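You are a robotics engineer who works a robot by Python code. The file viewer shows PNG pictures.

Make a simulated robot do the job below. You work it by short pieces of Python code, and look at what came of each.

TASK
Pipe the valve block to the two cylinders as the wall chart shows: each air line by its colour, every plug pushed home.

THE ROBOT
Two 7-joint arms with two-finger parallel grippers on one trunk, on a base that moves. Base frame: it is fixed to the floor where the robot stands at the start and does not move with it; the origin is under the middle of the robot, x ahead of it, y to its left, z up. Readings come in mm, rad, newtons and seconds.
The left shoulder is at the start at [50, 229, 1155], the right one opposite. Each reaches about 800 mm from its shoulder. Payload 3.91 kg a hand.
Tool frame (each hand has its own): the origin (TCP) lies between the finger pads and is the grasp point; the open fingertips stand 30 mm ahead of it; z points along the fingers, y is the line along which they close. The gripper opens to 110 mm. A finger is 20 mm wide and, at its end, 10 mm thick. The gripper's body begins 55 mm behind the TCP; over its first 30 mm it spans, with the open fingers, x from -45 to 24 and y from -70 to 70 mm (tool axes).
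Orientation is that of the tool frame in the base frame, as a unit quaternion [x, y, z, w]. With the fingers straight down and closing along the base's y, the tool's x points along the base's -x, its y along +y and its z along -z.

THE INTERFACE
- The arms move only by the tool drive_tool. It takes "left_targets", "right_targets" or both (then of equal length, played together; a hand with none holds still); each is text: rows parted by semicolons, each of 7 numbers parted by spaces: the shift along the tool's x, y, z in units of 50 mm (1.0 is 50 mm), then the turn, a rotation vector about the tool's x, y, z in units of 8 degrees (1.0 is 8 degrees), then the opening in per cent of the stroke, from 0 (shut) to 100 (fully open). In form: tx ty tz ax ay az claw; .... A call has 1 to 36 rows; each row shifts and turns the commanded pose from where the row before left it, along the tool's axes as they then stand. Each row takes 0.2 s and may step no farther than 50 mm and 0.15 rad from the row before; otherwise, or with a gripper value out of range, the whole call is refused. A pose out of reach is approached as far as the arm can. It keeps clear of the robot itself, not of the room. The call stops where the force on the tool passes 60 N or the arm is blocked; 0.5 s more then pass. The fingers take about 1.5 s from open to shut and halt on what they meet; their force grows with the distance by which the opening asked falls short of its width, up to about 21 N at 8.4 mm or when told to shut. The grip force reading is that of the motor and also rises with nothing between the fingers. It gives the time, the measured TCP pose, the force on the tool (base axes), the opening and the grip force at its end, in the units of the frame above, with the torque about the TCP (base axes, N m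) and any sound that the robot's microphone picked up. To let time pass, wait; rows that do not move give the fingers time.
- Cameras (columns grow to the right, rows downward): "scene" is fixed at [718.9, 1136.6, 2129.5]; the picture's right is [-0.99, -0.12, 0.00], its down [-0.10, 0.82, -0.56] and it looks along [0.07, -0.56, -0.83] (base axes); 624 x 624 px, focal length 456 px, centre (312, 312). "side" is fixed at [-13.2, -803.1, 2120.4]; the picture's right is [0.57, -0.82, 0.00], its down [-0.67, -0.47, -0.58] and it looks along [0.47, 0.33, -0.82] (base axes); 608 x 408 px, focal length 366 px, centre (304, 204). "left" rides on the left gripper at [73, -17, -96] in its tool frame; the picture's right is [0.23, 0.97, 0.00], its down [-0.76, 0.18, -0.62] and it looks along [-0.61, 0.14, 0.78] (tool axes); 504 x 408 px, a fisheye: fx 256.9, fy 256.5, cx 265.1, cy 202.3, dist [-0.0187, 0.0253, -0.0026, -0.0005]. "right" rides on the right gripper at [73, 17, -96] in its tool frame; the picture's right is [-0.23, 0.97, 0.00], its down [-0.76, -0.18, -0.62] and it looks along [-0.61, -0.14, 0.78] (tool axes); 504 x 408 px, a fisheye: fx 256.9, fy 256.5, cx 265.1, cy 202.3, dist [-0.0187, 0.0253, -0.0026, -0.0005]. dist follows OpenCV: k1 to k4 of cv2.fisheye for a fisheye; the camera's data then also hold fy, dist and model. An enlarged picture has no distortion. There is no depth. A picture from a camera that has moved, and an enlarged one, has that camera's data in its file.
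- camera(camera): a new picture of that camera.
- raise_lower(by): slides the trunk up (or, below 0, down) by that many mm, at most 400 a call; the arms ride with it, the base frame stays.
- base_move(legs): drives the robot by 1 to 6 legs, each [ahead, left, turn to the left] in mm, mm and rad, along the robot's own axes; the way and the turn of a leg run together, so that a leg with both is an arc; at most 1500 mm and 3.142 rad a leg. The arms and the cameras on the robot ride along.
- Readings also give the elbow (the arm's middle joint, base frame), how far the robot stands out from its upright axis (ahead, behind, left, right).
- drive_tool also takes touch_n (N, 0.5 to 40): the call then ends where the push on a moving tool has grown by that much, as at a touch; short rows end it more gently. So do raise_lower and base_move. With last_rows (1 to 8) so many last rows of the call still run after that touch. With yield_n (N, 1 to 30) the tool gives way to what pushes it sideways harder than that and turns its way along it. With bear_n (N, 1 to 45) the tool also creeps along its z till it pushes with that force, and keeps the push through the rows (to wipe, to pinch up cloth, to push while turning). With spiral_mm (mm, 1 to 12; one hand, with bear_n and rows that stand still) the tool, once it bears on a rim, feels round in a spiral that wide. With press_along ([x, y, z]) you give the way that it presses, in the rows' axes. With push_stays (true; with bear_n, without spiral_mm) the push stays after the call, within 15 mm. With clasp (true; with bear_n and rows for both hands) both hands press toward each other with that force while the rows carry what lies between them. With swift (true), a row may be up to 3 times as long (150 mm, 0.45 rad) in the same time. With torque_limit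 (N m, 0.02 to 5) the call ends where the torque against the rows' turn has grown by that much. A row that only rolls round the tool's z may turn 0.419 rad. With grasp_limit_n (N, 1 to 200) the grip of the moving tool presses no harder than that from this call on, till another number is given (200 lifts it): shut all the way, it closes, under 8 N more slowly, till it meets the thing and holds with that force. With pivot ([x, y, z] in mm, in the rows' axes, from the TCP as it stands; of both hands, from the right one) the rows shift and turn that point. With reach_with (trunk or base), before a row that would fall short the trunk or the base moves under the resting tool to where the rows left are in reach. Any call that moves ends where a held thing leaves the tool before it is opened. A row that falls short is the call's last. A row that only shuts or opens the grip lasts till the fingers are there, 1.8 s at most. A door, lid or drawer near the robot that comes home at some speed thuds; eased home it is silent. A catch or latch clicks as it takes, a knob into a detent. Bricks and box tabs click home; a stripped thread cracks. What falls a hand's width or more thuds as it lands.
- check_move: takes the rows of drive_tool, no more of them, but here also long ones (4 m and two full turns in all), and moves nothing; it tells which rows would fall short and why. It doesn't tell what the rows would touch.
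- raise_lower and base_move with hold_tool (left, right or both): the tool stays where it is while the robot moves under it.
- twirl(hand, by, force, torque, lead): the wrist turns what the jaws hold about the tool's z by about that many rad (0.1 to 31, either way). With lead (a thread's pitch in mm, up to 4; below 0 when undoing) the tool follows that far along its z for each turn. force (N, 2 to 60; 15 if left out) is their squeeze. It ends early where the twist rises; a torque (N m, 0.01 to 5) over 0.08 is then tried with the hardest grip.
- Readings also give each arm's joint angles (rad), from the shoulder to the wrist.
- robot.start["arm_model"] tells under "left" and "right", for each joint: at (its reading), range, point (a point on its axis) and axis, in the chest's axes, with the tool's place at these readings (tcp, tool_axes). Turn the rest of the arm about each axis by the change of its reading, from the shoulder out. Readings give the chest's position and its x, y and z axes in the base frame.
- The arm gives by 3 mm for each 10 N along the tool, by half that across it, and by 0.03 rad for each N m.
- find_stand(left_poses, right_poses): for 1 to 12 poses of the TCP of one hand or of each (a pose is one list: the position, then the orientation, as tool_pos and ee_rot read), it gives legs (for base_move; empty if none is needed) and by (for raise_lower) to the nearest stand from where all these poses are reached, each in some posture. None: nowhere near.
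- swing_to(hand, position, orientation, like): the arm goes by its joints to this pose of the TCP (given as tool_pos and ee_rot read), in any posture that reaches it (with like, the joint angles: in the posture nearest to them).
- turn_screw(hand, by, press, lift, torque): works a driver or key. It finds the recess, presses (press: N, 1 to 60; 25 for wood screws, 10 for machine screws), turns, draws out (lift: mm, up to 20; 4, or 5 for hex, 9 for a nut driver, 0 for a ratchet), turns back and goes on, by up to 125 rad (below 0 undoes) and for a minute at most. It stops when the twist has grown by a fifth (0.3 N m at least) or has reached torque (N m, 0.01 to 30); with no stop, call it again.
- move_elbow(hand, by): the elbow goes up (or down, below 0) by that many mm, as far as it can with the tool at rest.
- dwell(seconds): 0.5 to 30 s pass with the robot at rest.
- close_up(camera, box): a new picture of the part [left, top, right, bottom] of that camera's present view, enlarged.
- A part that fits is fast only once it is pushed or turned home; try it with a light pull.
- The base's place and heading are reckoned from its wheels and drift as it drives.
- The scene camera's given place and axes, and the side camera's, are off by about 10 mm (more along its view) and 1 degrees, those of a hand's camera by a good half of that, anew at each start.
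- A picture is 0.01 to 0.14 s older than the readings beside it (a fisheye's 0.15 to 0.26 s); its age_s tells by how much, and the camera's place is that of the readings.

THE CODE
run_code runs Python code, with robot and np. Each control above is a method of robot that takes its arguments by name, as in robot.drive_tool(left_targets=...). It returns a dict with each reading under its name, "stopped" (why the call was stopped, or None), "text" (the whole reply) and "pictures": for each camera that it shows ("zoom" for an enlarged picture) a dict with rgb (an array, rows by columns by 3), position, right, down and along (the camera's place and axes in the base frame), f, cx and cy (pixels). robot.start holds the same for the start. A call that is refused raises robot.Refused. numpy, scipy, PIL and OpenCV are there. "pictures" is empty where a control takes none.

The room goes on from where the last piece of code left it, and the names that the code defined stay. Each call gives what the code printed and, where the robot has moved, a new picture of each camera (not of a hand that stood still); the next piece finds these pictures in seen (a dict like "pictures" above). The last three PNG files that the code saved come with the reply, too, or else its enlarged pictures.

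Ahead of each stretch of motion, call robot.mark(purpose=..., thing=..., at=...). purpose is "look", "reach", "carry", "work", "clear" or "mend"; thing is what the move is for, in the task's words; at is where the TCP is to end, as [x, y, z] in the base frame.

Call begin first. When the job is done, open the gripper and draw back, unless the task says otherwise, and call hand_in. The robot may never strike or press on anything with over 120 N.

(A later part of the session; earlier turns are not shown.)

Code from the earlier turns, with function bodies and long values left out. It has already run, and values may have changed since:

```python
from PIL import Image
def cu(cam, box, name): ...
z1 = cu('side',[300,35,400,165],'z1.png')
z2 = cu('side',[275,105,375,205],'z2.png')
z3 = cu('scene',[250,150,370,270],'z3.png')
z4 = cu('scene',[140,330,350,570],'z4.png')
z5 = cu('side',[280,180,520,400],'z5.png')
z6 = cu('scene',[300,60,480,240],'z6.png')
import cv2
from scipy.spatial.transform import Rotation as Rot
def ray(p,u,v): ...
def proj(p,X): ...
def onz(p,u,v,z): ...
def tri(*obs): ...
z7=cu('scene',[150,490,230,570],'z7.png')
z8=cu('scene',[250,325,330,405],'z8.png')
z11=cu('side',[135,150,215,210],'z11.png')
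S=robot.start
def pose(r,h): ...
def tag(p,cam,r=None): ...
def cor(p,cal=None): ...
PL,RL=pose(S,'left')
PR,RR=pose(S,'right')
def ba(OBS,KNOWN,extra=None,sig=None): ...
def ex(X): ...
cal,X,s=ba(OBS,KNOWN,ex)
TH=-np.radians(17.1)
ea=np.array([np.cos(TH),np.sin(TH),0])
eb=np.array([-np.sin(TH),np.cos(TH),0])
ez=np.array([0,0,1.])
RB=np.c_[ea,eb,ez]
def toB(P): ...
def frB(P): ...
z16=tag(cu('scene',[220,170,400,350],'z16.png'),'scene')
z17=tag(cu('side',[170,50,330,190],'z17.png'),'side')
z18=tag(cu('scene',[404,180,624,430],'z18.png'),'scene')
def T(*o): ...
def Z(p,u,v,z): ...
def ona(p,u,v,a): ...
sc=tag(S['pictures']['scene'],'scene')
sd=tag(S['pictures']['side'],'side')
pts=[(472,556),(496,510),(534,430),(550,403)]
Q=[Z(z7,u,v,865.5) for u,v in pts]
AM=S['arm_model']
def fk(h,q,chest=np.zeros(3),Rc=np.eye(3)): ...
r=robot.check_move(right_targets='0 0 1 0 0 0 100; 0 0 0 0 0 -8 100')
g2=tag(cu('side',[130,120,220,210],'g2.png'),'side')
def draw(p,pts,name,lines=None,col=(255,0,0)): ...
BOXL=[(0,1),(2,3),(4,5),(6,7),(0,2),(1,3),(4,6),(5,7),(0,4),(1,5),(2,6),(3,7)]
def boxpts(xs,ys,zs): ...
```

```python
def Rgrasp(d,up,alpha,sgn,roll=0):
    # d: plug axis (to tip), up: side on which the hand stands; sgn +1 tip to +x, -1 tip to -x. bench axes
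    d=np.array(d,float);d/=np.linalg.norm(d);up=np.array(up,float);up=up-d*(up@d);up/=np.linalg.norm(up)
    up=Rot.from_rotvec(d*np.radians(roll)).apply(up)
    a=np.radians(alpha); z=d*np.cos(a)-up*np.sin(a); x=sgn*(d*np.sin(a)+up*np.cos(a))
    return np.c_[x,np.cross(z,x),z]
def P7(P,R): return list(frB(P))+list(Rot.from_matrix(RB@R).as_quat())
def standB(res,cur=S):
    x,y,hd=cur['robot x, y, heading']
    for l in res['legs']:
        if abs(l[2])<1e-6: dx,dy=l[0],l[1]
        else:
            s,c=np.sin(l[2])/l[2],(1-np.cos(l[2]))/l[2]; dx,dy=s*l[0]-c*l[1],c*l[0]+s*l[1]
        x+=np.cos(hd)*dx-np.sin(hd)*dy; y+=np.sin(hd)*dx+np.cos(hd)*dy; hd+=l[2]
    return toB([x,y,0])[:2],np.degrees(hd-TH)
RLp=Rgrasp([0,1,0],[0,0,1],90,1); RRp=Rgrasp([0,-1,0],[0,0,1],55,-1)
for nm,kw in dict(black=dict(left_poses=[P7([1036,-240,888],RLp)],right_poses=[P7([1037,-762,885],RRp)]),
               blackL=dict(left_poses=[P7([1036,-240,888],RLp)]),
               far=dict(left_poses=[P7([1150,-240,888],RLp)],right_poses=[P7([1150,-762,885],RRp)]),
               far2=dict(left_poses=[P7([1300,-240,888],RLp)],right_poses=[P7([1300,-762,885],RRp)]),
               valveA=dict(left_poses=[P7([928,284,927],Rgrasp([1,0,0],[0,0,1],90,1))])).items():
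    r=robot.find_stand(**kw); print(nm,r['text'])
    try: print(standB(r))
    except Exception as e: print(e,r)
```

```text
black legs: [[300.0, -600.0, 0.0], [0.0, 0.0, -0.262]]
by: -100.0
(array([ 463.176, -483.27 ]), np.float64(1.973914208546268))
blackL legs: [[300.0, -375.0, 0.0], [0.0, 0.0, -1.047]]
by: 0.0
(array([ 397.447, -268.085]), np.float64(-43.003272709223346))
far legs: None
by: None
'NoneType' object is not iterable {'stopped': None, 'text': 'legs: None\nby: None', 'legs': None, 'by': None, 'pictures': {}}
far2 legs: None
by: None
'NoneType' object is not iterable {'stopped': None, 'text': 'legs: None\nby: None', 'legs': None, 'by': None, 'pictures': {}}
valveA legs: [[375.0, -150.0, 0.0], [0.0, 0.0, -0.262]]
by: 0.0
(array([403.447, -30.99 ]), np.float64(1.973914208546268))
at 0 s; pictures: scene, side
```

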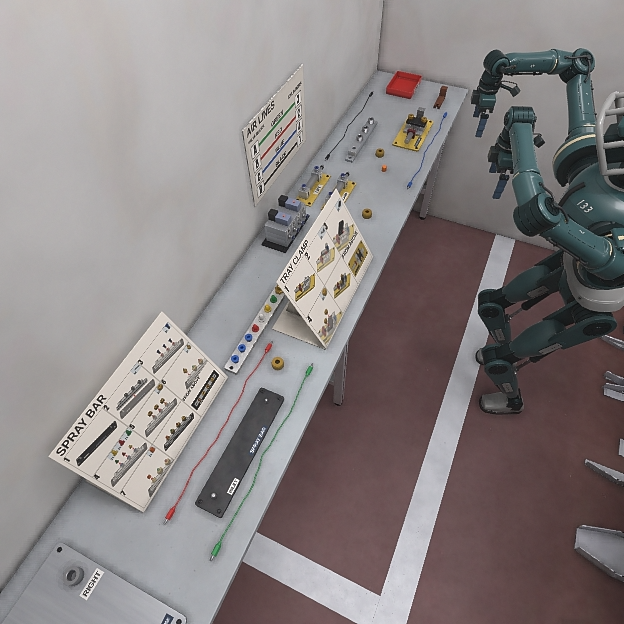

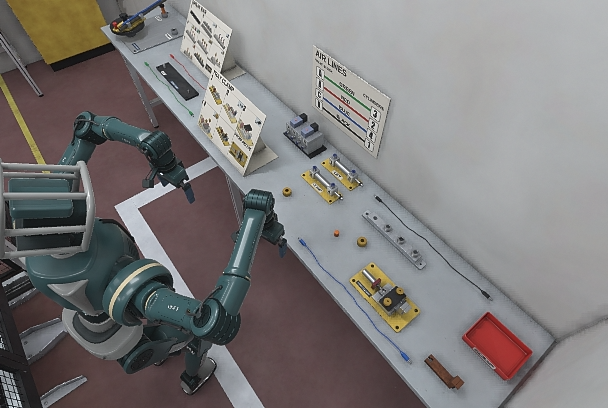

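```python
for a in (1050,1065,1080,1100,1120):
    r=robot.find_stand(left_poses=[P7([a,-240,888],RLp)],right_poses=[P7([a,-762,885],RRp)])
    print(a,r['by'],standB(r) if r['legs'] is not None else None)
def Rz(t): return Rot.from_rotvec([0,0,t]).as_matrix()
LIM=np.array(AM['left']['range'])
AX={'left':np.array([[0,-1,0],[1,0,0],[0,0,1],[0,-1,0],[0,0,1],[0,-1,0],[0,0,1]],float),
    'right':np.array([[0,-1,0],[-1,0,0],[0,0,-1],[0,-1,0],[0,0,-1],[0,-1,0],[0,0,-1]],float)}
def rod(ax,t):
    K=np.array([[0,-ax[2],ax[1]],[ax[2],0,-ax[0]],[-ax[1],ax[0],0]]); return np.eye(3)+np.sin(t)*K+(1-np.cos(t))*K@K
def FK(h,q,st):
    # st=(a0,b0,psi_deg,chest z); all in bench axes
    sg=1 if h=='left' else -1
    PT=np.array([[50,sg*164.6,0],[50,sg*229,0],[50,sg*229,-93],[70,sg*229,-310],[50,sg*229,-406],[50,sg*229,-610],[50,sg*229,-665.]])
    R=Rz(np.radians(st[2])); t=np.array([st[0],st[1],st[3]],float); pts=[];axs=[]
    for i in range(7):
        pts.append(R@PT[i]+t); axs.append(R@AX[h][i]); Ri=rod(AX[h][i],q[i]); t=t+R@(PT[i]-Ri@PT[i]); R=R@Ri
    return R@np.array([50,sg*229,-800.])+t,R@np.diag([-1,1,-1.]),np.array(pts),np.array(axs)
def jac(P,pts,axs): return np.vstack([np.cross(axs,P-pts).T/300,axs.T])
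def IK(h,P,R,st,q0,it=60,lim=True):
    q=np.array(q0,float)
    for k in range(it):
        p,r,pts,axs=FK(h,q,st); e=np.r_[(P-p)/300,Rot.from_matrix(R@r.T).as_rotvec()]
        if np.linalg.norm(e)<1e-4: return q,True
        J=jac(p,pts,axs); dq=J.T@np.linalg.solve(J@J.T+1e-3*np.eye(6),e)
        q=q+dq*min(1,0.5/np.abs(dq).max())
        if lim: q=np.clip(q,LIM[:,0],LIM[:,1])
    return q,False
def margin(q): return np.min(np.minimum(q-LIM[:,0],LIM[:,1]-q)[[0,1,2,4,5,6]])
def segpts(a,b,n=8): return [a+(b-a)*t for t in np.linspace(0,1,n)]
def d_quad(p,o,u,v):
    s=np.clip((p-o)@u/(u@u),0,1);t=np.clip((p-o)@v/(v@v),0,1); return np.linalg.norm(p-o-s*u-t*v)
PLAC=[(np.array([655,220,865.]),np.array([151,0,261.]),np.array([0,419,0.])),(np.array([893,845,862.]),np.array([150,0,271.]),np.array([0,429,0.]))]
def clear(h,q,st):
    P,R,pts,axs=FK(h,q,st); sp=[]
    sp+=[(p,55) for p in segpts(pts[1],pts[3])]+[(p,r) for p,r in zip(segpts(pts[3],pts[5],12),np.linspace(52,38,12))]
    sp+=[(pts[5]+axs[5]*s,40) for s in(-15,15)]+[(P+R@[0,0,z],38) for z in(-160,-130,-110)]
    sp+=[(P+R@[x,y,z],8) for x in(-17,17) for y in(-43,43) for z in(-62,-98)]+[(P+R@[-38,y,z],8) for y in(-25,25) for z in(-70,-100)]
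    sp+=[(P+R@[80,(-19 if h=='left' else 19),-104],22)]
    pl=min(d_quad(p,*Q)-r for p,r in sp for Q in PLAC); w=min(min(1090-p[0],p[1]+1015)-r for p,r in sp); tb=min(p[2]-858-r for p,r in sp)
    return np.round([pl,w,tb])
rng=np.random.default_rng(0)
def postures(h,P,R,st,n=60,show=True):
    out=[]
    for k in range(n):
        q,ok=IK(h,np.array(P,float),R,st,rng.uniform(LIM[:,0],LIM[:,1]))
        if ok and margin(q)>0.1 and all(np.abs(q-o).max()>0.35 for o in out): out.append(q)
    out.sort(key=lambda q:(q[5]>0,q[2]))
    if show:
        for q in out: print('  ',np.round(q,2),'elbow',FK(h,q,st)[2][3].round(),'m',round(margin(q),2),'clr',clear(h,q,st))
    return out
print(FK('left',S['left_joint angles'],(0.7,0.5,0,1155.8))[:2])
st=(450,-490,0,1155)
print('black L T+');postures('left',[1036,-240,888],RLp,st)
print('black L T-');postures('left',[1036,-240,888],Rgrasp([0,1,0],[0,0,1],90,-1),st)
print('black R T-');postures('right',[1037,-762,885],RRp,st)
st=(430,-30,0,1250)
print('A L T+');postures('left',[928,284,927],Rgrasp([1,0,0],[0,0,1],90,1),st)
print('A L T-');postures('left',[928,284,927],Rgrasp([1,0,0],[0,0,1],90,-1),st)
print('p1 R');_=postures('right',[1003,28,948],Rgrasp([0,0,-1],[-1,-0.5,0],55,-1),st)
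```

```text
1050 -100.0 (array([ 463.176, -483.27 ]), np.float64(1.973914208546268))
1065 -100.0 (array([ 463.176, -483.27 ]), np.float64(1.973914208546268))
1080 -100.0 (array([ 463.176, -483.27 ]), np.float64(1.973914208546268))
1100 None None
1120 None None
(array([ 349.132,  -54.124, 1194.533]), array([[-1.   , -0.001,  0.   ],
       [-0.001,  1.   , -0.002],
       [-0.   , -0.002, -1.   ]]))
black L T+
   [ 1.68  0.52 -2.08  1.09  1.88 -1.22 -1.08] elbow [ 777. -122. 1176.] m 0.48 clr [292.   3.  84.]
   [ 0.96  0.31 -0.48  1.09  0.6  -1.9  -1.31] elbow [ 754. -175.  998.] m 0.11 clr [341.   3.  84.]
   [ 1.34  0.57 -1.39  1.09 -1.77  1.53  2.08] elbow [ 765. -111. 1096.] m 0.48 clr [276.   3.  84.]
   [ 1.05  0.43 -0.75  1.09 -2.27  1.8   1.95] elbow [ 756. -145. 1023.] m 0.21 clr [310.   3.  84.]
   [ 1.   -0.29  0.63  1.09  2.44  1.86  1.18] elbow [ 761. -339. 1007.] m 0.11 clr [433.   3.  84.]
black L T-
   [ 1.74  0.49 -2.2   1.09  1.98 -1.16  2.04] elbow [ 779. -130. 1190.] m 0.36 clr [302.   3.  84.]
   [ 1.01  0.39 -0.65  1.09  0.77 -1.84  1.91] elbow [ 755. -155. 1013.] m 0.17 clr [320.   3.  84.]
   [ 0.99 -0.28  0.6   1.09 -0.67 -1.87  1.19] elbow [ 761. -336. 1004.] m 0.12 clr [462.   3.  84.]
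   [ 1.82  0.41 -2.42  1.09 -0.95  1.07 -1.16] elbow [ 784. -148. 1213.] m 0.14 clr [324.   3.  84.]
   [ 1.56  0.56 -1.83  1.09 -1.46  1.33 -1.05] elbow [ 773. -112. 1146.] m 0.67 clr [280.   3.  84.]
   [ 1.29  0.56 -1.31  1.09 -1.83  1.56 -1.07] elbow [ 764. -112. 1086.] m 0.44 clr [278.   3.  84.]
   [ 1.13  0.49 -0.96  1.09 -2.1   1.71 -1.13] elbow [ 759. -129. 1045.] m 0.29 clr [294.   3.  84.]
   [ 0.98 -0.26  0.56  1.09  2.51  1.89 -1.93] elbow [ 760. -331. 1001.] m 0.12 clr [462.   3.  84.]
black R T-
   [ 1.62  0.31 -2.13  1.01  1.43 -1.53  2.3 ] elbow [ 801. -797. 1159.] m 0.44 clr [856.   2.  44.]
   [ 1.41  0.38 -1.67  1.01  1.04 -1.74  2.23] elbow [ 791. -814. 1105.] m 0.27 clr [856.   2.  44.]
   [ 1.23  0.36 -1.3   1.01  0.71 -1.87  2.12] elbow [ 782. -810. 1061.] m 0.14 clr [856.   2.  44.]
   [ 1.65  0.29 -2.2   1.01 -1.65  1.5  -0.84] elbow [ 802. -792. 1166.] m 0.37 clr [856.   2.  44.]
   [ 1.47  0.37 -1.79  1.01 -1.99  1.69 -0.88] elbow [ 794. -812. 1120.] m 0.32 clr [856.   2.  44.]
A L T+
   [ 1.84  0.73 -2.46  1.49  1.89 -0.9  -2.58] elbow [ 716.  396. 1298.] m 0.11 clr [ 29.  60. 123.]
   [ 0.94  0.85 -1.05  1.49  1.17 -1.55 -2.61] elbow [ 661.  421. 1130.] m 0.4 clr [-42.  60. 123.]
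   [ 0.72 -0.29  0.66  1.49 -0.66 -1.9   2.5 ] elbow [ 689.  121. 1034.] m 0.1 clr [-14.  60. 121.]
   [ 1.82  0.74 -2.43  1.49 -1.27  0.92  0.57] elbow [ 714.  398. 1295.] m 0.14 clr [ 28.  60. 123.]
   [ 1.28  0.91 -1.57  1.49 -1.73  1.33  0.6 ] elbow [ 677.  432. 1192.] m 0.68 clr [-18.  60. 123.]
   [ 0.8   0.78 -0.82  1.49 -2.1   1.66  0.48] elbow [ 654.  408. 1100.] m 0.35 clr [-38.  60. 123.]
   [ 0.61  0.57 -0.41  1.49 -2.42  1.87  0.31] elbow [ 647.  360. 1043.] m 0.14 clr [-43.  60. 123.]
A L T-
   [ 1.14  0.9  -1.36  1.49  1.32 -1.42  0.58] elbow [ 670.  430. 1167.] m 0.59 clr [-30. 114. 123.]
   [ 0.85  0.82 -0.91  1.49  1.1  -1.62  0.51] elbow [ 657.  414. 1112.] m 0.39 clr [-40. 115. 123.]
   [ 1.81  0.75 -2.4   1.49 -1.29  0.93 -2.57] elbow [ 713.  401. 1291.] m 0.16 clr [ 27. 114. 123.]
   [ 1.43  0.9  -1.78  1.49 -1.64  1.24 -2.53] elbow [ 685.  430. 1216.] m 0.47 clr [ -7. 113. 123.]
   [ 1.03  0.88 -1.19  1.49 -1.9   1.49 -2.58] elbow [ 665.  426. 1147.] m 0.42 clr [-39. 114. 123.]
p1 R
   [ 1.68 -0.02 -2.41  1.46  0.29 -0.66 -1.01] elbow [ 789. -241. 1270.] m 0.16 clr [224.  92.  91.]
   [ 1.21  0.24 -1.72  1.46  0.27 -0.82 -1.8 ] elbow [ 766. -313. 1141.] m 0.64 clr [232.  92.  91.]
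   [ 0.69  0.13 -1.    1.46  0.12 -0.93 -2.5 ] elbow [ 687. -282. 1019.] m 0.51 clr [225.  92.  91.]
at 0 s; pictures: scene, side
```

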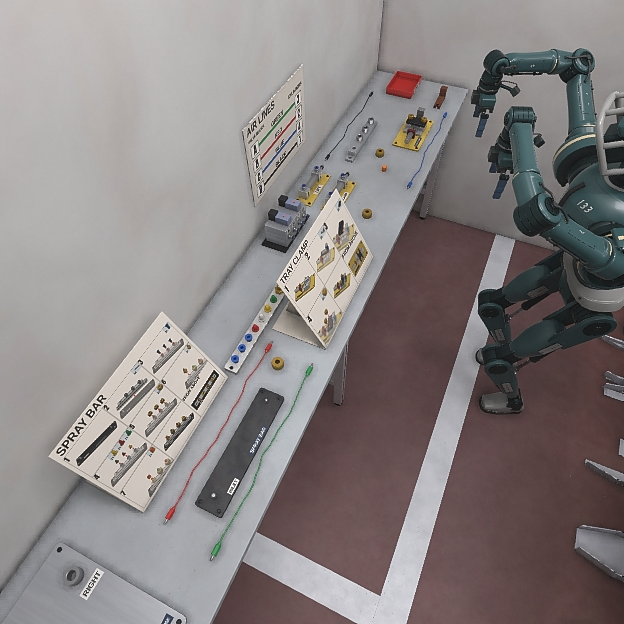

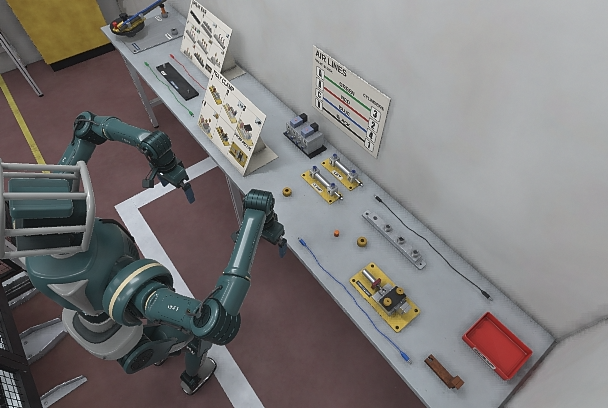

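```python
print('chart TL',T((sc,243,122),(z1,190,31)),'BR',T((sc,305,152),(z1,388,387)))
print('chart TL',T((sc,243,122),(z1,188,31)),'BL',T((z3,27,291),(z1,183,220)),'TR',T((sc,302,64),(z1,432,201)))
def family(h,P,R,st,q0):
    q,ok=IK(h,P,R,st,q0,100)
    if not ok: return []
    out=[q]
    for sg in(1,-1):
        qq=q.copy(); prev=None
        for k in range(25):
            p,r,pts,axs=FK(h,qq,st); n=np.linalg.svd(jac(p,pts,axs))[2][-1]
            if prev is None: n=n*sg*np.sign(n[2])
            elif n@prev<0: n=-n
            prev=n; qq,ok=IK(h,P,R,st,qq+0.2*n,lim=False)
            if not ok or margin(qq)<0.08: break
            out.append(qq) if sg>0 else out.insert(0,qq)
    return out
for st in[(440,-120,0,1275),(440,-200,0,1275),(440,-280,0,1275),(420,-150,-15,1275),(420,-200,15,1275)]:
    for al,roll in((90,0),(90,15),(80,15),(80,25)):
        R=Rgrasp([1,0,0],[0,0,1],al,1,roll); P=np.array([905,284,905.])-22*R[:,2]
        F=family('left',P,R,st,[1.6,0.9,-1.8,1.2,-1.5,1.2,0.3])
        print(st,al,roll,R[:,2].round(2),[(round(q[2],1),int(clear('left',q,st)[0])) for q in F[:10:2]].__str__().replace('np.float64',''), np.round(F[2],2) if len(F)>2 else '')
```

```text
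chart TL (array([1087.584,  266.046, 1312.071]), [8.7, 8.7]) BR (array([1100.191, -126.268,  961.699]), [15.7, 15.7])
chart TL (array([1086.074,  267.475, 1312.645]), [9.4, 9.4]) BL (array([1088.702,  280.131,  999.98 ]), [0.7, 0.7]) TR (array([1093.041, -142.119, 1296.474]), [1.3, 1.3])
(440, -120, 0, 1275) 90 0 [ 0.  0. -1.] [((-2.4), 11), ((-2.1), 2), ((-1.8), -8), ((-1.5), -18), ((-1.2), -28)] [ 1.56  1.06 -2.07  1.48 -1.53  1.06  0.41]
(440, -120, 0, 1275) 90 15 [ 0.    0.26 -0.97] [((-2.5), 16), ((-2.2), 4), ((-1.9), -9), ((-1.6), -21), ((-1.3), -32)] [ 1.62  0.95 -2.19  1.56 -1.77  1.15  0.7 ]
(440, -120, 0, 1275) 80 15 [ 0.17  0.25 -0.95] [((-2.3), -11), ((-2.1), -20), ((-1.8), -28), ((-1.5), -34), ((-1.2), -36)] [ 1.52  1.08 -2.05  1.71 -2.03  1.1   0.81]
(440, -120, 0, 1275) 80 25 [ 0.17  0.42 -0.89] [((-2.4), -15), ((-2.1), -26), ((-1.8), -35), ((-1.5), -39), ((-1.2), -38)] [ 1.53  0.99 -2.12  1.72 -2.15  1.23  0.95]
(440, -200, 0, 1275) 90 0 [ 0.  0. -1.] [((-2.3), 6), ((-2.1), -2), ((-1.7), -9), ((-1.4), -17), ((-1.1), -24)] [ 1.53  1.12 -2.05  1.29 -1.43  1.07  0.14]
(440, -200, 0, 1275) 90 15 [ 0.    0.26 -0.97] [((-2.5), 8), ((-2.2), -1), ((-1.9), -11), ((-1.6), -20), ((-1.3), -29)] [ 1.6   1.06 -2.17  1.42 -1.73  1.11  0.46]
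(440, -200, 0, 1275) 80 15 [ 0.17  0.25 -0.95] [((-2.5), -14), ((-2.2), -19), ((-1.9), -23), ((-1.6), -26), ((-1.3), -28)] [ 1.61  1.17 -2.18  1.57 -1.93  0.96  0.58]
(440, -200, 0, 1275) 80 25 [ 0.17  0.42 -0.89] [((-2.4), -21), ((-2.1), -29), ((-1.8), -34), ((-1.5), -36), ((-1.2), -37)] [ 1.53  1.12 -2.11  1.61 -2.14  1.11  0.73]
(440, -280, 0, 1275) 90 0 [ 0.  0. -1.] [((-2.5), 6), ((-2.2), 0), ((-1.9), -7), ((-1.6), -14), ((-1.2), -21)] [ 1.55  1.08 -2.18  0.99 -1.2   1.05 -0.19]
(440, -280, 0, 1275) 90 15 [ 0.    0.26 -0.97] [((-2.4), 3), ((-2.1), -4), ((-1.8), -12), ((-1.5), -20), ((-1.2), -27)] [ 1.55  1.1  -2.15  1.19 -1.64  1.05  0.18]
(440, -280, 0, 1275) 80 15 [ 0.17  0.25 -0.95] [((-2.5), -18), ((-2.2), -22), ((-1.9), -26), ((-1.5), -28), ((-1.2), -30)] [ 1.58  1.22 -2.16  1.36 -1.78  0.88  0.28]
(440, -280, 0, 1275) 80 25 [ 0.17  0.42 -0.89] [((-2.4), -17), ((-2.1), -22), ((-1.8), -24), ((-1.5), -24), ((-1.2), -24)] [ 1.51  1.2  -2.09  1.43 -2.07  0.98  0.5 ]
(420, -150, -15, 1275) 90 0 [ 0.  0. -1.] [((-2.4), 4), ((-2.1), 2), ((-1.8), 0), ((-1.5), -2), ((-1.2), -4)] [ 1.6   1.48 -2.12  1.53 -1.55  1.05  0.31]
(420, -150, -15, 1275) 90 15 [ 0.    0.26 -0.97] [((-2.4), 4), ((-2.1), -2), ((-1.8), -6), ((-1.5), -10), ((-1.2), -14)] [ 1.53  1.42 -2.06  1.64 -1.87  1.18  0.61]
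(420, -150, -15, 1275) 80 15 [ 0.17  0.25 -0.95] [((-2.4), -17), ((-2.1), -18), ((-1.8), -19), ((-1.5), -20), ((-1.2), -21)] [ 1.53  1.52 -2.08  1.77 -2.06  1.04  0.72]
(420, -150, -15, 1275) 80 25 [ 0.17  0.42 -0.89] [((-2.4), -22), ((-2.2), -26), ((-1.9), -29), ((-1.6), -32), ((-1.3), -34)] [ 1.55  1.43 -2.15  1.81 -2.22  1.17  0.88]
(420, -200, 15, 1275) 90 0 [ 0.  0. -1.] [((-2.4), 0), ((-2.1), -6), ((-1.8), -14), ((-1.5), -22), ((-1.3), -29)] [ 1.49  0.54 -2.12  0.8  -1.18  1.11 -0.08]
(420, -200, 15, 1275) 90 15 [ 0.    0.26 -0.97] [((-2.4), -1), ((-2.1), -10), ((-1.8), -20), ((-1.5), -29), ((-1.2), -35)] [ 1.5   0.53 -2.09  0.97 -1.57  1.13  0.25]
(420, -200, 15, 1275) 80 15 [ 0.17  0.25 -0.95] [((-2.4), -18), ((-2.1), -23), ((-1.8), -28), ((-1.5), -29), ((-1.2), -29)] [ 1.53  0.66 -2.11  1.2  -1.73  0.95  0.4 ]
(420, -200, 15, 1275) 80 25 [ 0.17  0.42 -0.89] [((-2.5), -16), ((-2.2), -26), ((-1.9), -31), ((-1.6), -32), ((-1.3), -33)] [ 1.56  0.59 -2.2   1.24 -1.91  1.01  0.6 ]
at 0 s; pictures: none, as the robot has not moved
```

```python
def fmt(F,h,st,k=3): return ' '.join('%.1f:%d/%d'%(q[2],*clear(h,q,st)[[0,2]]) for q in F[::k][:5])
for st in[(440,150,0,1275),(440,80,0,1230),(430,0,20,1230),(430,-60,25,1200),(430,60,15,1230)]:
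    for al,roll in((90,0),(90,15),(80,15),(90,25)):
        R=Rgrasp([1,0,0],[0,0,1],al,-1,roll); P=np.array([905,284,905.])-22*R[:,2]
        F=family('right',P,R,st,[1.6,0.3,-1.8,1.2,-1.5,1.2,-2.2])
        print(st,al,roll,fmt(F,'right',st,2), np.round(F[2],2) if len(F)>2 else '')
    for pn,pp in(('1',(1020,28)),('2',(1020,-92)),('3',(906,28)),('4',(906,-92))):
      for hd in(-30,-60):
        R=Rgrasp([0,0,-1],[-np.cos(np.radians(hd)),-np.sin(np.radians(hd)),0],50,-1); P=np.array([*pp,935.])-22*R[:,2]
        F=family('left',P,R,st,[1.4,0.3,-1.8,1.2,-0.8,0.8,-0.5])
        print('     L',pn,hd,fmt(F,'left',st,2), np.round(F[2],2) if len(F)>2 else '')
```

```text
(440, 150, 0, 1275) 90 0 -1.9:21/123 -1.7:17/123 -1.4:11/123 -1.2:5/123 [ 1.26 -0.28 -1.67  0.84 -1.79  1.36 -1.99]
(440, 150, 0, 1275) 90 15 -2.4:42/109 -2.3:42/109 -2.1:42/109 -1.8:42/109 -1.6:42/109 [ 1.6  -0.22 -2.27  1.09 -1.02  0.74 -2.07]
(440, 150, 0, 1275) 80 15 -2.4:12/105 -2.3:12/105 -2.0:12/105 -1.8:12/105 -1.6:12/105 [ 1.63 -0.19 -2.26  1.26 -1.44  0.65 -1.66]
(440, 150, 0, 1275) 90 25 -2.4:44/97 -2.3:44/97 -2.1:44/97 -1.9:44/97 -1.7:44/97 [ 1.61 -0.13 -2.3   1.19 -0.88  0.53 -2.21]
     L 1 -30 -2.6:20/99 -2.4:7/99 -2.1:-4/99 -1.9:-22/99 -1.6:-45/99 [ 1.6  -0.15 -2.36  1.27  0.51 -0.56 -1.25]
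     L 1 -60 -2.4:32/99 -2.4:30/99 -2.4:29/99 -2.4:28/99 -2.3:28/99 [ 1.58 -0.04 -2.39  1.14  1.03  0.04 -2.19]
     L 2 -30  
     L 2 -60 -2.1:-9/99 -1.9:-22/99 -1.6:-36/99 -1.3:-37/99 [ 1.25 -0.3  -1.86  0.62 -1.42  0.34 -0.22]
     L 3 -30 -2.6:37/99 
     L 3 -60 -2.6:-23/99 
     L 4 -30  
     L 4 -60  
(440, 80, 0, 1230) 90 0  
(440, 80, 0, 1230) 90 15 -1.8:42/109 -1.5:42/109 [ 1.27 -0.31 -1.54  0.83 -1.75  1.23 -2.01]
(440, 80, 0, 1230) 80 15 -2.0:12/105 -1.7:12/105 -1.5:12/105 -1.3:12/105 [ 1.37 -0.26 -1.75  1.04 -1.8   1.08 -1.75]
(440, 80, 0, 1230) 90 25 -2.3:44/97 -2.1:44/97 -1.8:44/97 -1.6:44/97 -1.4:44/97 [ 1.55 -0.25 -2.06  1.   -1.08  0.76 -2.08]
     L 1 -30 -2.6:27/99 
     L 1 -60 -2.5:33/99 -2.4:30/99 -2.4:28/99 -2.4:27/99 -2.3:26/99 [ 1.74  0.17 -2.41  1.38  0.99  0.06 -2.19]
     L 2 -30 -2.6:85/99 
     L 2 -60 -2.5:41/99 -2.4:39/99 -2.4:37/99 -2.4:35/99 -2.4:32/99 [ 1.69 -0.18 -2.44  1.09  0.34  0.05 -1.31]
     L 3 -30 -2.6:39/99 
     L 3 -60  
     L 4 -30 -2.4:107/99 
     L 4 -60  
(430, 0, 20, 1230) 90 0 -1.8:15/123 
(430, 0, 20, 1230) 90 15 -2.5:42/109 -2.3:42/109 -2.0:42/109 -1.8:42/109 -1.5:42/109 [ 1.64 -0.19 -2.25  0.91 -0.95  0.84 -1.9 ]
(430, 0, 20, 1230) 80 15 -2.4:12/105 -2.2:12/105 -2.0:12/105 -1.8:12/105 -1.5:12/105 [ 1.67 -0.17 -2.22  1.08 -1.32  0.78 -1.56]
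(430, 0, 20, 1230) 90 25 -2.5:44/97 -2.3:44/97 -2.1:44/97 -1.9:44/97 -1.6:44/97 [ 1.69 -0.1  -2.31  1.09 -0.87  0.58 -1.94]
     L 1 -30  
     L 1 -60 -2.5:-10/99 -2.3:-18/99 -2.2:-26/99 -2.0:-37/99 -1.8:-46/99 [ 1.59 -0.14 -2.33  0.9   0.09  0.44 -1.42]
     L 2 -30  
     L 2 -60 -1.8:18/99 
     L 3 -30  
     L 3 -60 -2.4:-22/99 -2.4:-25/99 -2.3:-25/99 -2.3:-26/99 -2.3:-26/99 [ 1.75  0.07 -2.35  1.57  1.09  0.07 -2.45]
     L 4 -30 -2.3:100/99 
     L 4 -60 -2.4:66/99 -2.4:57/99 -2.3:52/99 -2.3:50/99 -2.3:47/99 [ 1.78 -0.3  -2.38  1.41 -0.85 -0.09 -0.23]
(430, -60, 25, 1200) 90 0  
(430, -60, 25, 1200) 90 15 -2.5:42/109 -2.2:42/109 -2.0:42/109 -1.7:42/109 -1.5:42/109 [ 1.63 -0.26 -2.24  0.69 -0.88  0.96 -1.94]
(430, -60, 25, 1200) 80 15 -2.4:12/105 -2.2:12/105 -2.0:12/105 -1.7:12/105 -1.5:12/105 [ 1.67 -0.23 -2.19  0.88 -1.22  0.88 -1.62]
(430, -60, 25, 1200) 90 25 -2.5:44/97 -2.3:44/97 -2.1:44/97 -1.9:44/97 -1.6:44/97 [ 1.7  -0.15 -2.29  0.94 -0.8   0.67 -1.93]
     L 1 -30  
     L 1 -60 -2.4:-18/99 -2.3:-28/99 -2.1:-34/99 -1.9:-37/99 -1.7:-41/99 [ 1.6  -0.12 -2.26  0.83 -0.03  0.61 -1.39]
     L 2 -30  
     L 2 -60 -1.9:37/99 -1.7:32/99 -1.5:31/99 -1.3:35/99 [ 1.36 -0.29 -1.72  0.69 -1.01  0.64 -0.84]
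     L 3 -30  
     L 3 -60 -2.5:-12/99 -2.4:-15/99 -2.3:-17/99 -2.3:-18/99 -2.2:-20/99 [ 1.84  0.09 -2.39  1.55  0.5   0.23 -1.88]
     L 4 -30  
     L 4 -60 -2.5:82/99 -2.4:69/99 -2.3:64/99 -2.3:61/99 -2.3:59/99 [ 1.87 -0.23 -2.37  1.47  1.16  0.12 -2.29]
(430, 60, 15, 1230) 90 0 -2.2:29/123 -2.0:30/123 -1.7:29/123 -1.5:27/123 -1.2:23/123 [ 1.51 -0.24 -1.97  0.79 -1.33  1.26 -1.88]
(430, 60, 15, 1230) 90 15 -2.4:42/109 -2.2:42/109 -2.0:42/109 -1.8:42/109 -1.6:42/109 [ 1.69 -0.12 -2.25  1.11 -1.    0.78 -1.89]
(430, 60, 15, 1230) 80 15 -2.4:12/105 -2.2:12/105 -2.0:12/105 -1.8:12/105 -1.5:12/105 [ 1.72 -0.11 -2.23  1.26 -1.38  0.73 -1.52]
(430, 60, 15, 1230) 90 25 -2.5:44/97 -2.3:44/97 -2.1:44/97 -1.9:44/97 -1.7:44/97 [ 1.72 -0.03 -2.3   1.24 -0.92  0.54 -1.96]
     L 1 -30  
     L 1 -60 -2.4:-4/99 -2.3:-10/99 -2.2:-16/99 -2.1:-24/99 -1.9:-32/99 [ 1.61 -0.14 -2.33  0.97  0.04  0.32 -1.31]
     L 2 -30  
     L 2 -60  
     L 3 -30 -2.6:54/99 
     L 3 -60 -2.5:-23/99 
     L 4 -30  
     L 4 -60
at 0 s; pictures: none, as the robot has not moved
```

```python
def Rcyl(hd,al=50): return Rgrasp([0,0,-1],[-np.cos(np.radians(hd)),-np.sin(np.radians(hd)),0],al,-1)
def elb_at(F,j3): return min(F,key=lambda q:abs(q[2]-j3))
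for st in[(440,-300,0,1155),(440,-400,0,1155),(400,-300,-15,1155),(400,-200,-25,1155),(440,-400,0,1230)]:
    print(st)
    for pn,pp in(('1',(1020,28)),('2',(1020,-92)),('3',(906,28)),('4',(906,-92))):
      for hd in(0,-25,-45):
        R=Rcyl(hd); P=np.array([*pp,945.])-22*R[:,2]
        F=family('left',P,R,st,[1.4,0.6,-1.6,1.4,-1.2,0.8,-0.3])
        if F:
            q=elb_at(F,-1.6); print('   L',pn,hd,fmt(F,'left',st,3), np.round(q,2),FK('left',q,st)[2][3].round())
        else: print('   L',pn,hd,'-')
```

```text
(440, -300, 0, 1155)
   L 1 0 -2.4:79/109 -2.0:69/109 -1.6:62/109 -1.1:58/109 -0.7:56/109 [ 1.36  1.19 -1.55  1.9  -2.45  0.85  1.06] [ 622.  209. 1127.]
   L 1 -25 -2.4:42/109 -1.9:36/109 -1.5:33/109 -1.0:32/109 -0.6:33/109 [ 1.42  1.26 -1.62  1.74 -1.73  0.52  0.11] [ 603.  218. 1137.]
   L 1 -45 -2.4:14/109 -2.1:8/109 -1.6:5/109 -1.2:4/109 -0.8:7/109 [ 1.45  1.21 -1.65  1.5  -0.99  0.66 -0.83] [ 618.  212. 1138.]
   L 2 0 -2.4:137/109 -2.1:82/109 -1.7:57/109 -1.2:44/109 -0.8:53/82 [ 1.44  0.9  -1.65  1.95 -2.57  1.1   1.34] [ 697.  158. 1126.]
   L 2 -25 -2.5:103/109 -2.1:82/109 -1.7:67/109 -1.3:57/109 -0.9:50/109 [ 1.38  1.04 -1.58  1.88 -2.22  0.68  0.68] [ 661.  186. 1123.]
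   L 2 -45 -2.4:80/109 -2.2:68/109 -1.8:56/109 -1.4:49/109 -0.9:45/109 [ 1.36  1.05 -1.53  1.7  -1.51  0.59 -0.23] [ 657.  188. 1121.]
   L 3 0 -2.4:118/109 -2.0:117/109 -1.6:116/109 -1.1:115/109 -0.7:114/109 [ 1.27  1.48 -1.55  2.31 -2.6   0.91  1.22] [ 535.  236. 1141.]
   L 3 -25 -2.4:72/109 -2.0:72/109 -1.6:72/109 -1.2:72/109 -0.7:72/109 [ 1.32  1.59 -1.59  2.15 -1.95  0.49  0.3 ] [ 504.  239. 1151.]
   L 3 -45 -2.4:27/109 -1.9:27/109 -1.5:27/109 -1.1:27/109 -0.7:27/109 [ 1.41  1.55 -1.65  1.95 -1.11  0.58 -0.73] [ 514.  239. 1149.]
   L 4 0 -2.4:122/109 -2.0:93/109 -1.6:77/109 -1.2:65/109 [ 1.33  1.07 -1.62  2.38 -2.71  1.32  1.48] [ 650.  192. 1115.]
   L 4 -25 -2.4:119/109 -2.0:111/109 -1.5:106/109 -1.1:102/109 -0.7:97/109 [ 1.28  1.29 -1.55  2.31 -2.46  0.78  0.92] [ 590.  222. 1126.]
   L 4 -45 -2.4:99/109 -2.0:94/109 -1.5:91/109 -1.1:88/109 -0.7:85/109 [ 1.29  1.34 -1.53  2.16 -1.81  0.54  0.07] [ 576.  227. 1131.]
(440, -400, 0, 1155)
   L 1 0 -2.5:119/109 -2.0:115/109 -1.6:113/109 -1.1:112/109 -0.7:112/109 [ 1.37  1.34 -1.57  1.74 -2.19  0.63  0.72] [ 579.  126. 1137.]
   L 1 -25 -2.5:76/109 -2.1:73/109 -1.6:72/109 -1.2:72/109 -0.7:73/109 [ 1.42  1.34 -1.62  1.5  -1.2   0.55 -0.52] [ 580.  126. 1141.]
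   L 1 -45 -2.4:48/109 -2.0:45/109 -1.6:45/109 -1.1:46/109 -0.7:50/109 [ 1.4   1.23 -1.57  1.2  -0.77  0.89 -1.17] [ 610.  115. 1134.]
   L 2 0 -2.4:165/109 -2.0:147/109 -1.5:134/109 -1.1:125/109 -0.7:124/109 [ 1.35  1.15 -1.55  1.92 -2.48  0.9   1.11] [ 633.  103. 1124.]
   L 2 -25 -2.4:142/109 -1.9:132/109 -1.5:128/109 -1.0:124/109 -0.6:126/109 [ 1.44  1.23 -1.65  1.77 -1.83  0.52  0.23] [ 612.  114. 1138.]
   L 2 -45 -2.4:120/109 -2.1:114/109 -1.7:110/109 -1.2:107/109 -0.8:109/109 [ 1.47  1.19 -1.67  1.55 -1.04  0.63 -0.75] [ 623.  109. 1140.]
   L 3 0 -2.4:143/109 -2.0:144/109 -1.6:145/109 -1.2:145/109 -0.8:147/109 [ 1.34  1.68 -1.62  2.13 -2.34  0.6   0.86] [ 475.  139. 1158.]
   L 3 -25 -2.4:70/109 -2.0:70/109 -1.6:70/109 -1.2:71/109 -0.8:71/109 [ 1.35  1.7  -1.61  1.9  -1.26  0.48 -0.47] [ 471.  139. 1158.]
   L 3 -45 -2.4:28/109 -2.0:28/109 -1.6:28/109 -1.2:28/109 -0.8:28/109 [ 1.34  1.6  -1.58  1.66 -0.78  0.78 -1.16] [ 499.  140. 1153.]
   L 4 0 -2.4:186/109 -2.0:182/109 -1.5:179/109 -1.1:177/109 -0.7:173/109 [ 1.25  1.43 -1.53  2.34 -2.63  0.98  1.26] [ 552.  133. 1136.]
   L 4 -25 -2.4:170/109 -2.0:170/109 -1.6:169/109 -1.2:169/109 -0.7:169/109 [ 1.33  1.55 -1.6   2.19 -2.07  0.52  0.44] [ 515.  139. 1148.]
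   L 4 -45 -2.4:136/109 -2.0:135/109 -1.5:135/109 -1.1:135/109 -0.7:134/109 [ 1.43  1.53 -1.67  1.99 -1.21  0.55 -0.61] [ 522.  138. 1148.]
(400, -300, -15, 1155)
   L 1 0 -2.4:74/109 -2.0:73/109 -1.6:72/109 -1.1:72/109 -0.7:71/109 [ 1.34  1.53 -1.58  1.94 -2.44  0.77  1.09] [ 619.  198. 1147.]
   L 1 -25 -2.5:41/109 -2.1:41/109 -1.6:41/109 -1.2:42/109 -0.8:42/109 [ 1.41  1.59 -1.64  1.77 -1.63  0.47  0.02] [ 601.  204. 1151.]
   L 1 -45 -2.3:12/109 -1.9:11/109 -1.5:11/109 -1.0:11/109 -0.6:10/109 [ 1.4   1.53 -1.62  1.53 -0.89  0.66 -0.92] [ 617.  199. 1149.]
   L 2 0 -2.4:96/109 -2.0:74/109 -1.5:62/109 -1.1:53/109 -0.7:49/109 [ 1.44  1.24 -1.67  2.02 -2.57  1.06  1.37] [ 696.  155. 1138.]
   L 2 -25 -2.4:86/109 -2.0:78/109 -1.6:73/109 -1.1:69/109 -0.7:64/109 [ 1.36  1.38 -1.57  1.94 -2.21  0.62  0.7 ] [ 658.  179. 1139.]
   L 2 -45 -2.4:69/109 -2.0:64/109 -1.5:60/109 -1.1:56/109 -0.7:54/109 [ 1.34  1.39 -1.54  1.76 -1.41  0.53 -0.3 ] [ 656.  181. 1139.]
   L 3 0 -2.4:121/109 -2.1:123/109 -1.8:125/109 -1.4:127/109 -1.0:131/109 [ 1.3   1.84 -1.64  2.34 -2.62  0.8   1.27] [ 528.  218. 1170.]
   L 3 -25 -2.4:70/35 -2.3:70/109 -2.1:71/109 -1.8:71/109 -1.4:72/109 [ 1.31  1.93 -1.64  2.16 -1.83  0.39  0.19] [ 501.  218. 1177.]
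   L 3 -45 -2.4:27/30 -2.4:27/107 -2.2:27/109 -1.9:27/109 -1.6:27/109 [ 1.23  1.88 -1.56  1.95 -0.88  0.53 -0.95] [ 517.  218. 1180.]
   L 4 0 -2.4:104/109 -1.9:97/109 -1.5:93/109 -1.1:89/109 -0.6:83/109 [ 1.33  1.43 -1.65  2.44 -2.73  1.25  1.53] [ 645.  186. 1139.]
   L 4 -25 -2.4:118/109 -2.0:120/109 -1.6:121/109 -1.2:123/109 -0.8:125/109 [ 1.28  1.65 -1.59  2.36 -2.49  0.67  0.97] [ 584.  209. 1156.]
   L 4 -45 -2.5:98/109 -2.1:100/109 -1.7:101/109 -1.3:103/109 -0.9:105/109 [ 1.27  1.69 -1.56  2.19 -1.7   0.44 -0.01] [ 571.  212. 1160.]
(400, -200, -25, 1155)
   L 1 0 -2.4:18/109 -2.0:19/109 -1.6:20/109 -1.2:20/109 -0.7:21/109 [ 1.31  1.6  -1.58  2.15 -2.59  0.99  1.37] [ 684.  263. 1152.]
   L 1 -25 -2.4:0/109 -2.0:2/109 -1.6:4/109 -1.3:7/109 -0.9:10/109 [ 1.37  1.73 -1.65  2.03 -2.16  0.52  0.64] [ 647.  279. 1159.]
   L 1 -45 -2.5:-28/109 -2.1:-28/109 -1.7:-26/109 -1.4:-24/109 -1.0:-21/109 [ 1.36  1.72 -1.62  1.84 -1.22  0.48 -0.5 ] [ 648.  278. 1160.]
   L 2 0 -2.4:42/109 -1.9:-1/109 -1.5:-17/109 -1.1:-24/109 -0.6:-16/109 [ 1.41  1.22 -1.64  2.12 -2.63  1.3   1.56] [ 774.  192. 1133.]
   L 2 -25 -2.4:21/109 -2.0:12/109 -1.6:6/109 -1.1:2/109 -0.7:-4/109 [ 1.32  1.42 -1.56  2.1  -2.47  0.8   1.06] [ 729.  234. 1139.]
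   L 2 -45 -2.4:8/109 -2.0:4/109 -1.6:2/109 -1.1:0/109 -0.7:-3/109 [ 1.33  1.48 -1.56  1.96 -1.9   0.51  0.29] [ 713.  246. 1144.]
   L 3 0 -
   L 3 -25 -2.3:62/54 -2.2:60/109 -2.0:62/109 -1.7:64/109 -1.4:67/109 [ 1.17  2.03 -1.61  2.42 -2.54  0.47  1.  ] [ 565.  293. 1201.]
   L 3 -45 -2.3:23/52 -2.2:20/109 -1.9:20/109 -1.6:22/109 -1.4:24/109 [ 1.25  2.04 -1.64  2.24 -1.36  0.35 -0.39] [ 557.  294. 1192.]
   L 4 0 -2.5:43/109 -2.1:0/109 -1.6:-14/109 -1.2:-22/109 [ 1.3   1.27 -1.63  2.51 -2.74  1.58  1.74] [ 761.  205. 1124.]
   L 4 -25 -2.4:47/109 -2.0:47/109 -1.5:47/109 -1.1:47/109 -0.7:48/109 [ 1.2   1.58 -1.55  2.5  -2.72  0.97  1.32] [ 688.  261. 1149.]
   L 4 -45 -2.4:45/109 -2.0:49/109 -1.6:52/109 -1.2:55/109 -0.8:59/109 [ 1.27  1.71 -1.6   2.39 -2.33  0.54  0.71] [ 652.  277. 1162.]
(440, -400, 0, 1230)
   L 1 0 -2.5:124/109 -2.1:120/109 -1.7:119/109 -1.3:118/109 -0.8:120/109 [ 1.17  1.27 -1.55  1.65 -2.41  0.49  0.9 ] [ 592.  119. 1187.]
   L 1 -25 -2.5:79/109 -2.2:77/109 -1.9:76/109 -1.5:75/109 -1.0:76/109 [ 1.23  1.27 -1.61  1.41 -1.04  0.4  -0.73] [ 594.  119. 1192.]
   L 1 -45 -2.4:53/109 -2.0:49/109 -1.5:48/109 -1.1:49/109 -0.7:54/109 [ 1.21  1.16 -1.55  1.1  -0.64  0.81 -1.37] [ 624.  105. 1180.]
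   L 2 0 -2.3:169/109 -1.9:156/109 -1.4:151/109 -1.0:151/109 -0.6:160/109 [ 1.19  1.09 -1.58  1.83 -2.69  0.79  1.25] [ 640.   95. 1171.]
   L 2 -25 -2.5:152/109 -2.3:146/109 -2.0:140/109 -1.5:137/109 -1.1:137/109 [ 1.28  1.17 -1.67  1.68 -1.98  0.36  0.31] [ 623.  106. 1188.]
   L 2 -45 -2.4:128/109 -2.1:121/109 -1.8:117/109 -1.4:116/109 -0.9:119/109 [ 1.28  1.13 -1.65  1.46 -0.94  0.51 -0.95] [ 634.  101. 1185.]
   L 3 0 -2.5:149/109 -2.1:149/109 -1.6:149/109 -1.2:149/109 [ 1.11  1.59 -1.64  2.03 -2.77  0.47  1.23] [ 502.  139. 1222.]
   L 3 -25 -2.4:71/109 -2.0:71/109 -1.6:72/109 -1.2:72/109 -0.7:72/109 [ 1.07  1.6  -1.57  1.81 -1.06  0.26 -0.73] [ 498.  139. 1225.]
   L 3 -45 -2.3:30/109 -1.9:30/109 -1.5:30/109 -1.0:29/109 -0.6:29/109 [ 1.16  1.52 -1.62  1.57 -0.58  0.65 -1.42] [ 522.  138. 1215.]
   L 4 0 -
   L 4 -25 -2.4:174/109 -2.0:174/109 -1.6:173/109 -1.2:173/109 -0.7:174/109 [ 1.08  1.47 -1.58  2.09 -2.45  0.36  0.7 ] [ 536.  135. 1205.]
   L 4 -45 -2.4:138/109 -2.0:138/109 -1.6:138/109 -1.1:138/109 -0.7:138/109 [ 1.11  1.45 -1.57  1.9  -1.14  0.38 -0.8 ] [ 541.  134. 1205.]
at 0 s; pictures: none, as the robot has not moved
```

```python
def side_by(ims,name):
    h=max(i.shape[0] for i in ims)
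    Image.fromarray(np.hstack([np.pad(i,((0,h-i.shape[0]),(0,0),(0,0))) for i in ims])).save(name)
def cuq(cam,box,r=None):
    p=robot.close_up(camera=cam,box=[int(v) for v in box])['pictures']['zoom']; return tag(p,cam,r or CUR)
CUR=S
def mark_im(p,pts,col=(255,0,0),gamma=1.0):
    im=(255*(p['rgb']/255.)**gamma).astype(np.uint8).copy(); q=cor(p)
    for x in pts:
        u=proj(q,x); 
        if np.all(np.abs(u)<5000): cv2.circle(im,(int(round(u[0]*16)),int(round(u[1]*16))),24,col,-1,cv2.LINE_AA,4)
    return im
fl1=cuq('left',[90,120,200,230]);fl2=cuq('left',[335,160,445,270]);fr1=cuq('right',[85,155,195,265]);fr2=cuq('right',[355,112,465,222])
def fpts(P,R,s,w=110): return [P+R@[x,s*w/2,z] for x in(-10,10) for z in(30,20,10,0,-10,-20)]+[P+R@[0,s*w/2,30]]
side_by([mark_im(fl1,fpts(PL,RL,-1),gamma=.6),mark_im(fl2,fpts(PL,RL,1),gamma=.6)],'a.png')
side_by([mark_im(fr1,fpts(PR,RR,-1),gamma=.6),mark_im(fr2,fpts(PR,RR,1),gamma=.6)],'b.png')
```

```text
at 0 s; pictures: a.png, b.png
```

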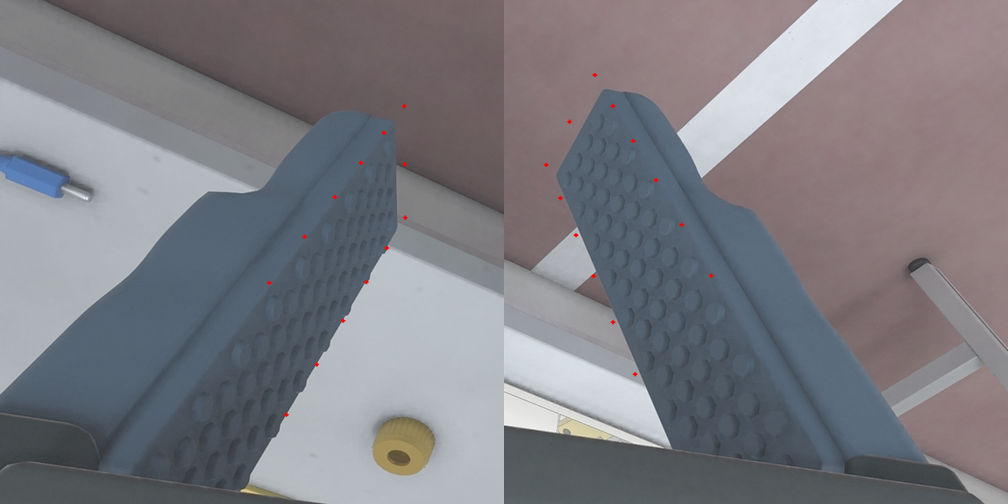

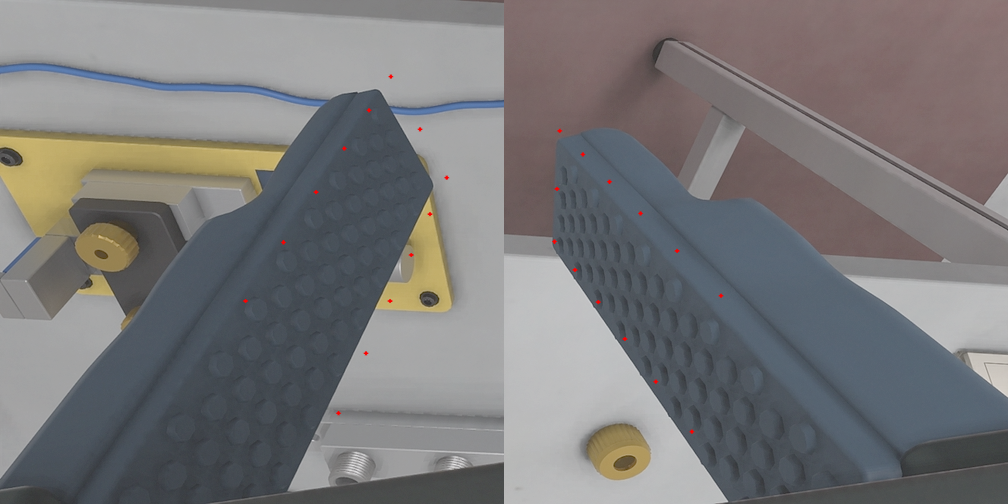

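```python
from scipy.spatial.transform import Slerp
def poseB(h,r=None):
    P,R=pose(r or CUR,h); return toB(P),RB.T@R
def stand(r=None):
    r=r or CUR; x,y,hd=r['robot x, y, heading']; c=toB(r['chest position'])
    return (c[0],c[1],np.degrees(np.arctan2(r['chest axes'][0][1],r['chest axes'][0][0])-TH),c[2])
def dense(P0,R0,wps,blend=40):
    Ps=[np.array(P0,float)]+[np.array(w[0],float) for w in wps]; Rs=[R0]+[w[1] for w in wps]
    L=[max(np.linalg.norm(Ps[i+1]-Ps[i]),Rot.from_matrix(Rs[i].T@Rs[i+1]).magnitude()*320,1e-3) for i in range(len(wps))]
    s=np.r_[0,np.cumsum(L)]; Q=Rot.from_matrix(Rs).as_quat()
    for i in range(1,len(Q)):
        if Q[i]@Q[i-1]<0: Q[i]=-Q[i]
    sl=Slerp(s,Rot.from_quat(Q)); Ps=np.array(Ps)
    def at(t):
        w=min(blend,t,s[-1]-t); ts=np.clip(t+w*np.linspace(-1,1,9),0,s[-1])
        return np.array([np.interp(ts,s,Ps[:,k]).mean() for k in range(3)]),sl(ts).mean().as_matrix()
    return at,s[-1]
def ease(n):
    if n<=2: return np.arange(1,n+1)/n
    w=np.minimum(1,np.minimum(np.arange(n)+1,n-np.arange(n))/2.5); return np.cumsum(w)/w.sum()
def nrows(L,step):
    n=1
    while np.max(np.diff(np.r_[0,ease(n)]))*L>step: n+=1
    return n
def plan(goals,step=42,blend=40,nmin=1):
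    # goals: {hand:(waypoints, opening)} in bench axes (as reckoned)
    D={h:dense(*poseB(h),g[0],blend) for h,g in goals.items()}
    n=max([nmin]+[nrows(D[h][1],step) for h in D]); out={}; tr={}
    for h in D:
        at,L=D[h]; P,R=poseB(h); rows=[]; tr[h]=[]
        for t in ease(n):
            p,r=at(min(t*L,L)); d=R.T@(p-P)/50; w=np.degrees(Rot.from_matrix(R.T@r).as_rotvec())/8
            rows.append(' '.join('%.4f'%v for v in(*d,*w))+' %.1f'%goals[h][1]); P,R=p,r; tr[h].append((p,r))
        out[h+'_targets']='; '.join(rows)
    return out,tr
def simul(tr,st=None,q0=None,verbose=True):
    st=st or stand(); res={}
    for h in tr:
        q=np.array(q0[h] if q0 else CUR[h+'_joint angles']); mc=np.full(3,1e9); mm=9; good=True
        for p,r in tr[h]:
            q,ok=IK(h,p,r,st,q); good&=ok; mc=np.minimum(mc,clear(h,q,st)); mm=min(mm,margin(q))
        res[h]=q
        if verbose: print(h,len(tr[h]),'rows ok',good,'min clr(placard,wall,table)',mc,'margin',round(mm,2),'q',np.round(q,2),'elbow',FK(h,q,st)[2][3].round())
    return res
LOG=[]
def upd(r,show=True):
    global CUR
    CUR=r; LOG.append(r)
    for c,p in r['pictures'].items():
        if c!='zoom': tag(p,c,r)
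    if show:
        print('stopped:',r['stopped'],'t',r['clock'],'stand',np.round(stand(),1))
        for h in('left','right'):
            P,R=poseB(h); print(' ',h,P.round(1),'F',toB(r[h+'_contact_force']).round(1),'w',r[h+'_width'],'g',r[h+'_grasp_force'],'q',np.round(r[h+'_joint angles'],2),'elbow',toB(r[h+'_elbow']).round())
        for l in r['text'].split('\n'):
            if any(k in l.lower() for k in('sound','click','short','spiral','sank','touch','thud','heard')): print('  >>',l)
    return r
def go(goals,step=42,blend=40,nmin=1,dry=False,**kw):
    rows,tr=plan(goals,step,blend,nmin); simul(tr)
    if dry: print(robot.check_move(**rows)['text']); return tr
    r=upd(robot.drive_tool(**rows,**kw))
    for h in tr:
        P,R=poseB(h); print('  err',h,(P-tr[h][-1][0]).round(1),np.degrees(Rot.from_matrix(R@tr[h][-1][1].T).as_rotvec()).round(2))
    return r
def mk(purpose,thing,at): robot.mark(purpose=purpose,thing=thing,at=[float(v) for v in frB(at)])
def leg(frm,to):
    d=Rz(-np.radians(frm[2]))[:2,:2]@(np.array(to[:2])-frm[:2]); t=np.radians(to[2]-frm[2])
    if abs(t)>1e-6:
        s,c=np.sin(t)/t,(1-np.cos(t))/t; d=np.linalg.solve([[s,-c],[c,s]],d)
    return [float(d[0]),float(d[1]),float(t)]
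def rel(P,R,st=None):
    st=st or stand(); M=Rz(np.radians(st[2])); return M@np.array([P[0],P[1],0.])+[st[0],st[1],P[2]],M@R
AL=50
RLP=Rgrasp([0,1,0],[0,0,1],AL,-1); RRP=Rgrasp([0,-1,0],[0,0,1],90,-1)
print(Rgrasp([0,1,0],[0,0,1],AL,-1,-7)[:,2],Rgrasp([0,-1,0],[0,0,1],90,-1,7)[:,2])
RLK=Rgrasp([0,1,0],[0,0,1],AL,-1,-8); RRK=Rgrasp([0,-1,0],[0,0,1],90,-1,7)
G={'left':([rel([490,170,1060],RLK)],45),'right':([rel([500,-300,1060],RRK)],45)}
tr=go(G,dry=True)
q1=simul(tr,verbose=False)
st=(440,-460,0,1155)
simul({'left':[(np.array([1020,-260,980.]),RLK),(np.array([1033,-254,882.]),RLK)],'right':[(np.array([1020,-770,980.]),RRK),(np.array([1035,-774,887.]),RRK)]},st,q1)
print(stand(),leg(stand(),st))
```

```text
[ 0.093  0.643 -0.76 ] [ 0.122 -0.    -0.993]
left 15 rows ok True min clr(placard,wall,table) [252. 597. 211.] margin 0.19 q [ 2.07  0.26 -2.09  1.57 -1.47  1.81 -0.41] elbow [ 221.  376. 1293.]
right 15 rows ok True min clr(placard,wall,table) [349. 477. 243.] margin 0.0 q [-0.6   2.57  0.36  1.65 -0.81  1.02 -1.16] elbow [ 321. -311. 1363.]
every row is in reach
left 2 rows ok True min clr(placard,wall,table) [369.  12.  33.] margin 0.32 q [ 1.63  0.11 -2.24  0.98 -1.69  1.51 -0.63] elbow [ 800. -212. 1161.]
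right 2 rows ok False min clr(placard,wall,table) [899.   4. 119.] margin 0.0 q [-1.15  2.57  0.56  1.16 -0.9   0.88 -1.27] elbow [ 740. -849. 1248.]
(np.float64(0.522034947742679), np.float64(0.6837247350617779), np.float64(17.1), np.float64(1155.8)) [367.46514153990995, -522.8404758838823, -0.2984513020910304]
at 0 s; pictures: scene, side
```

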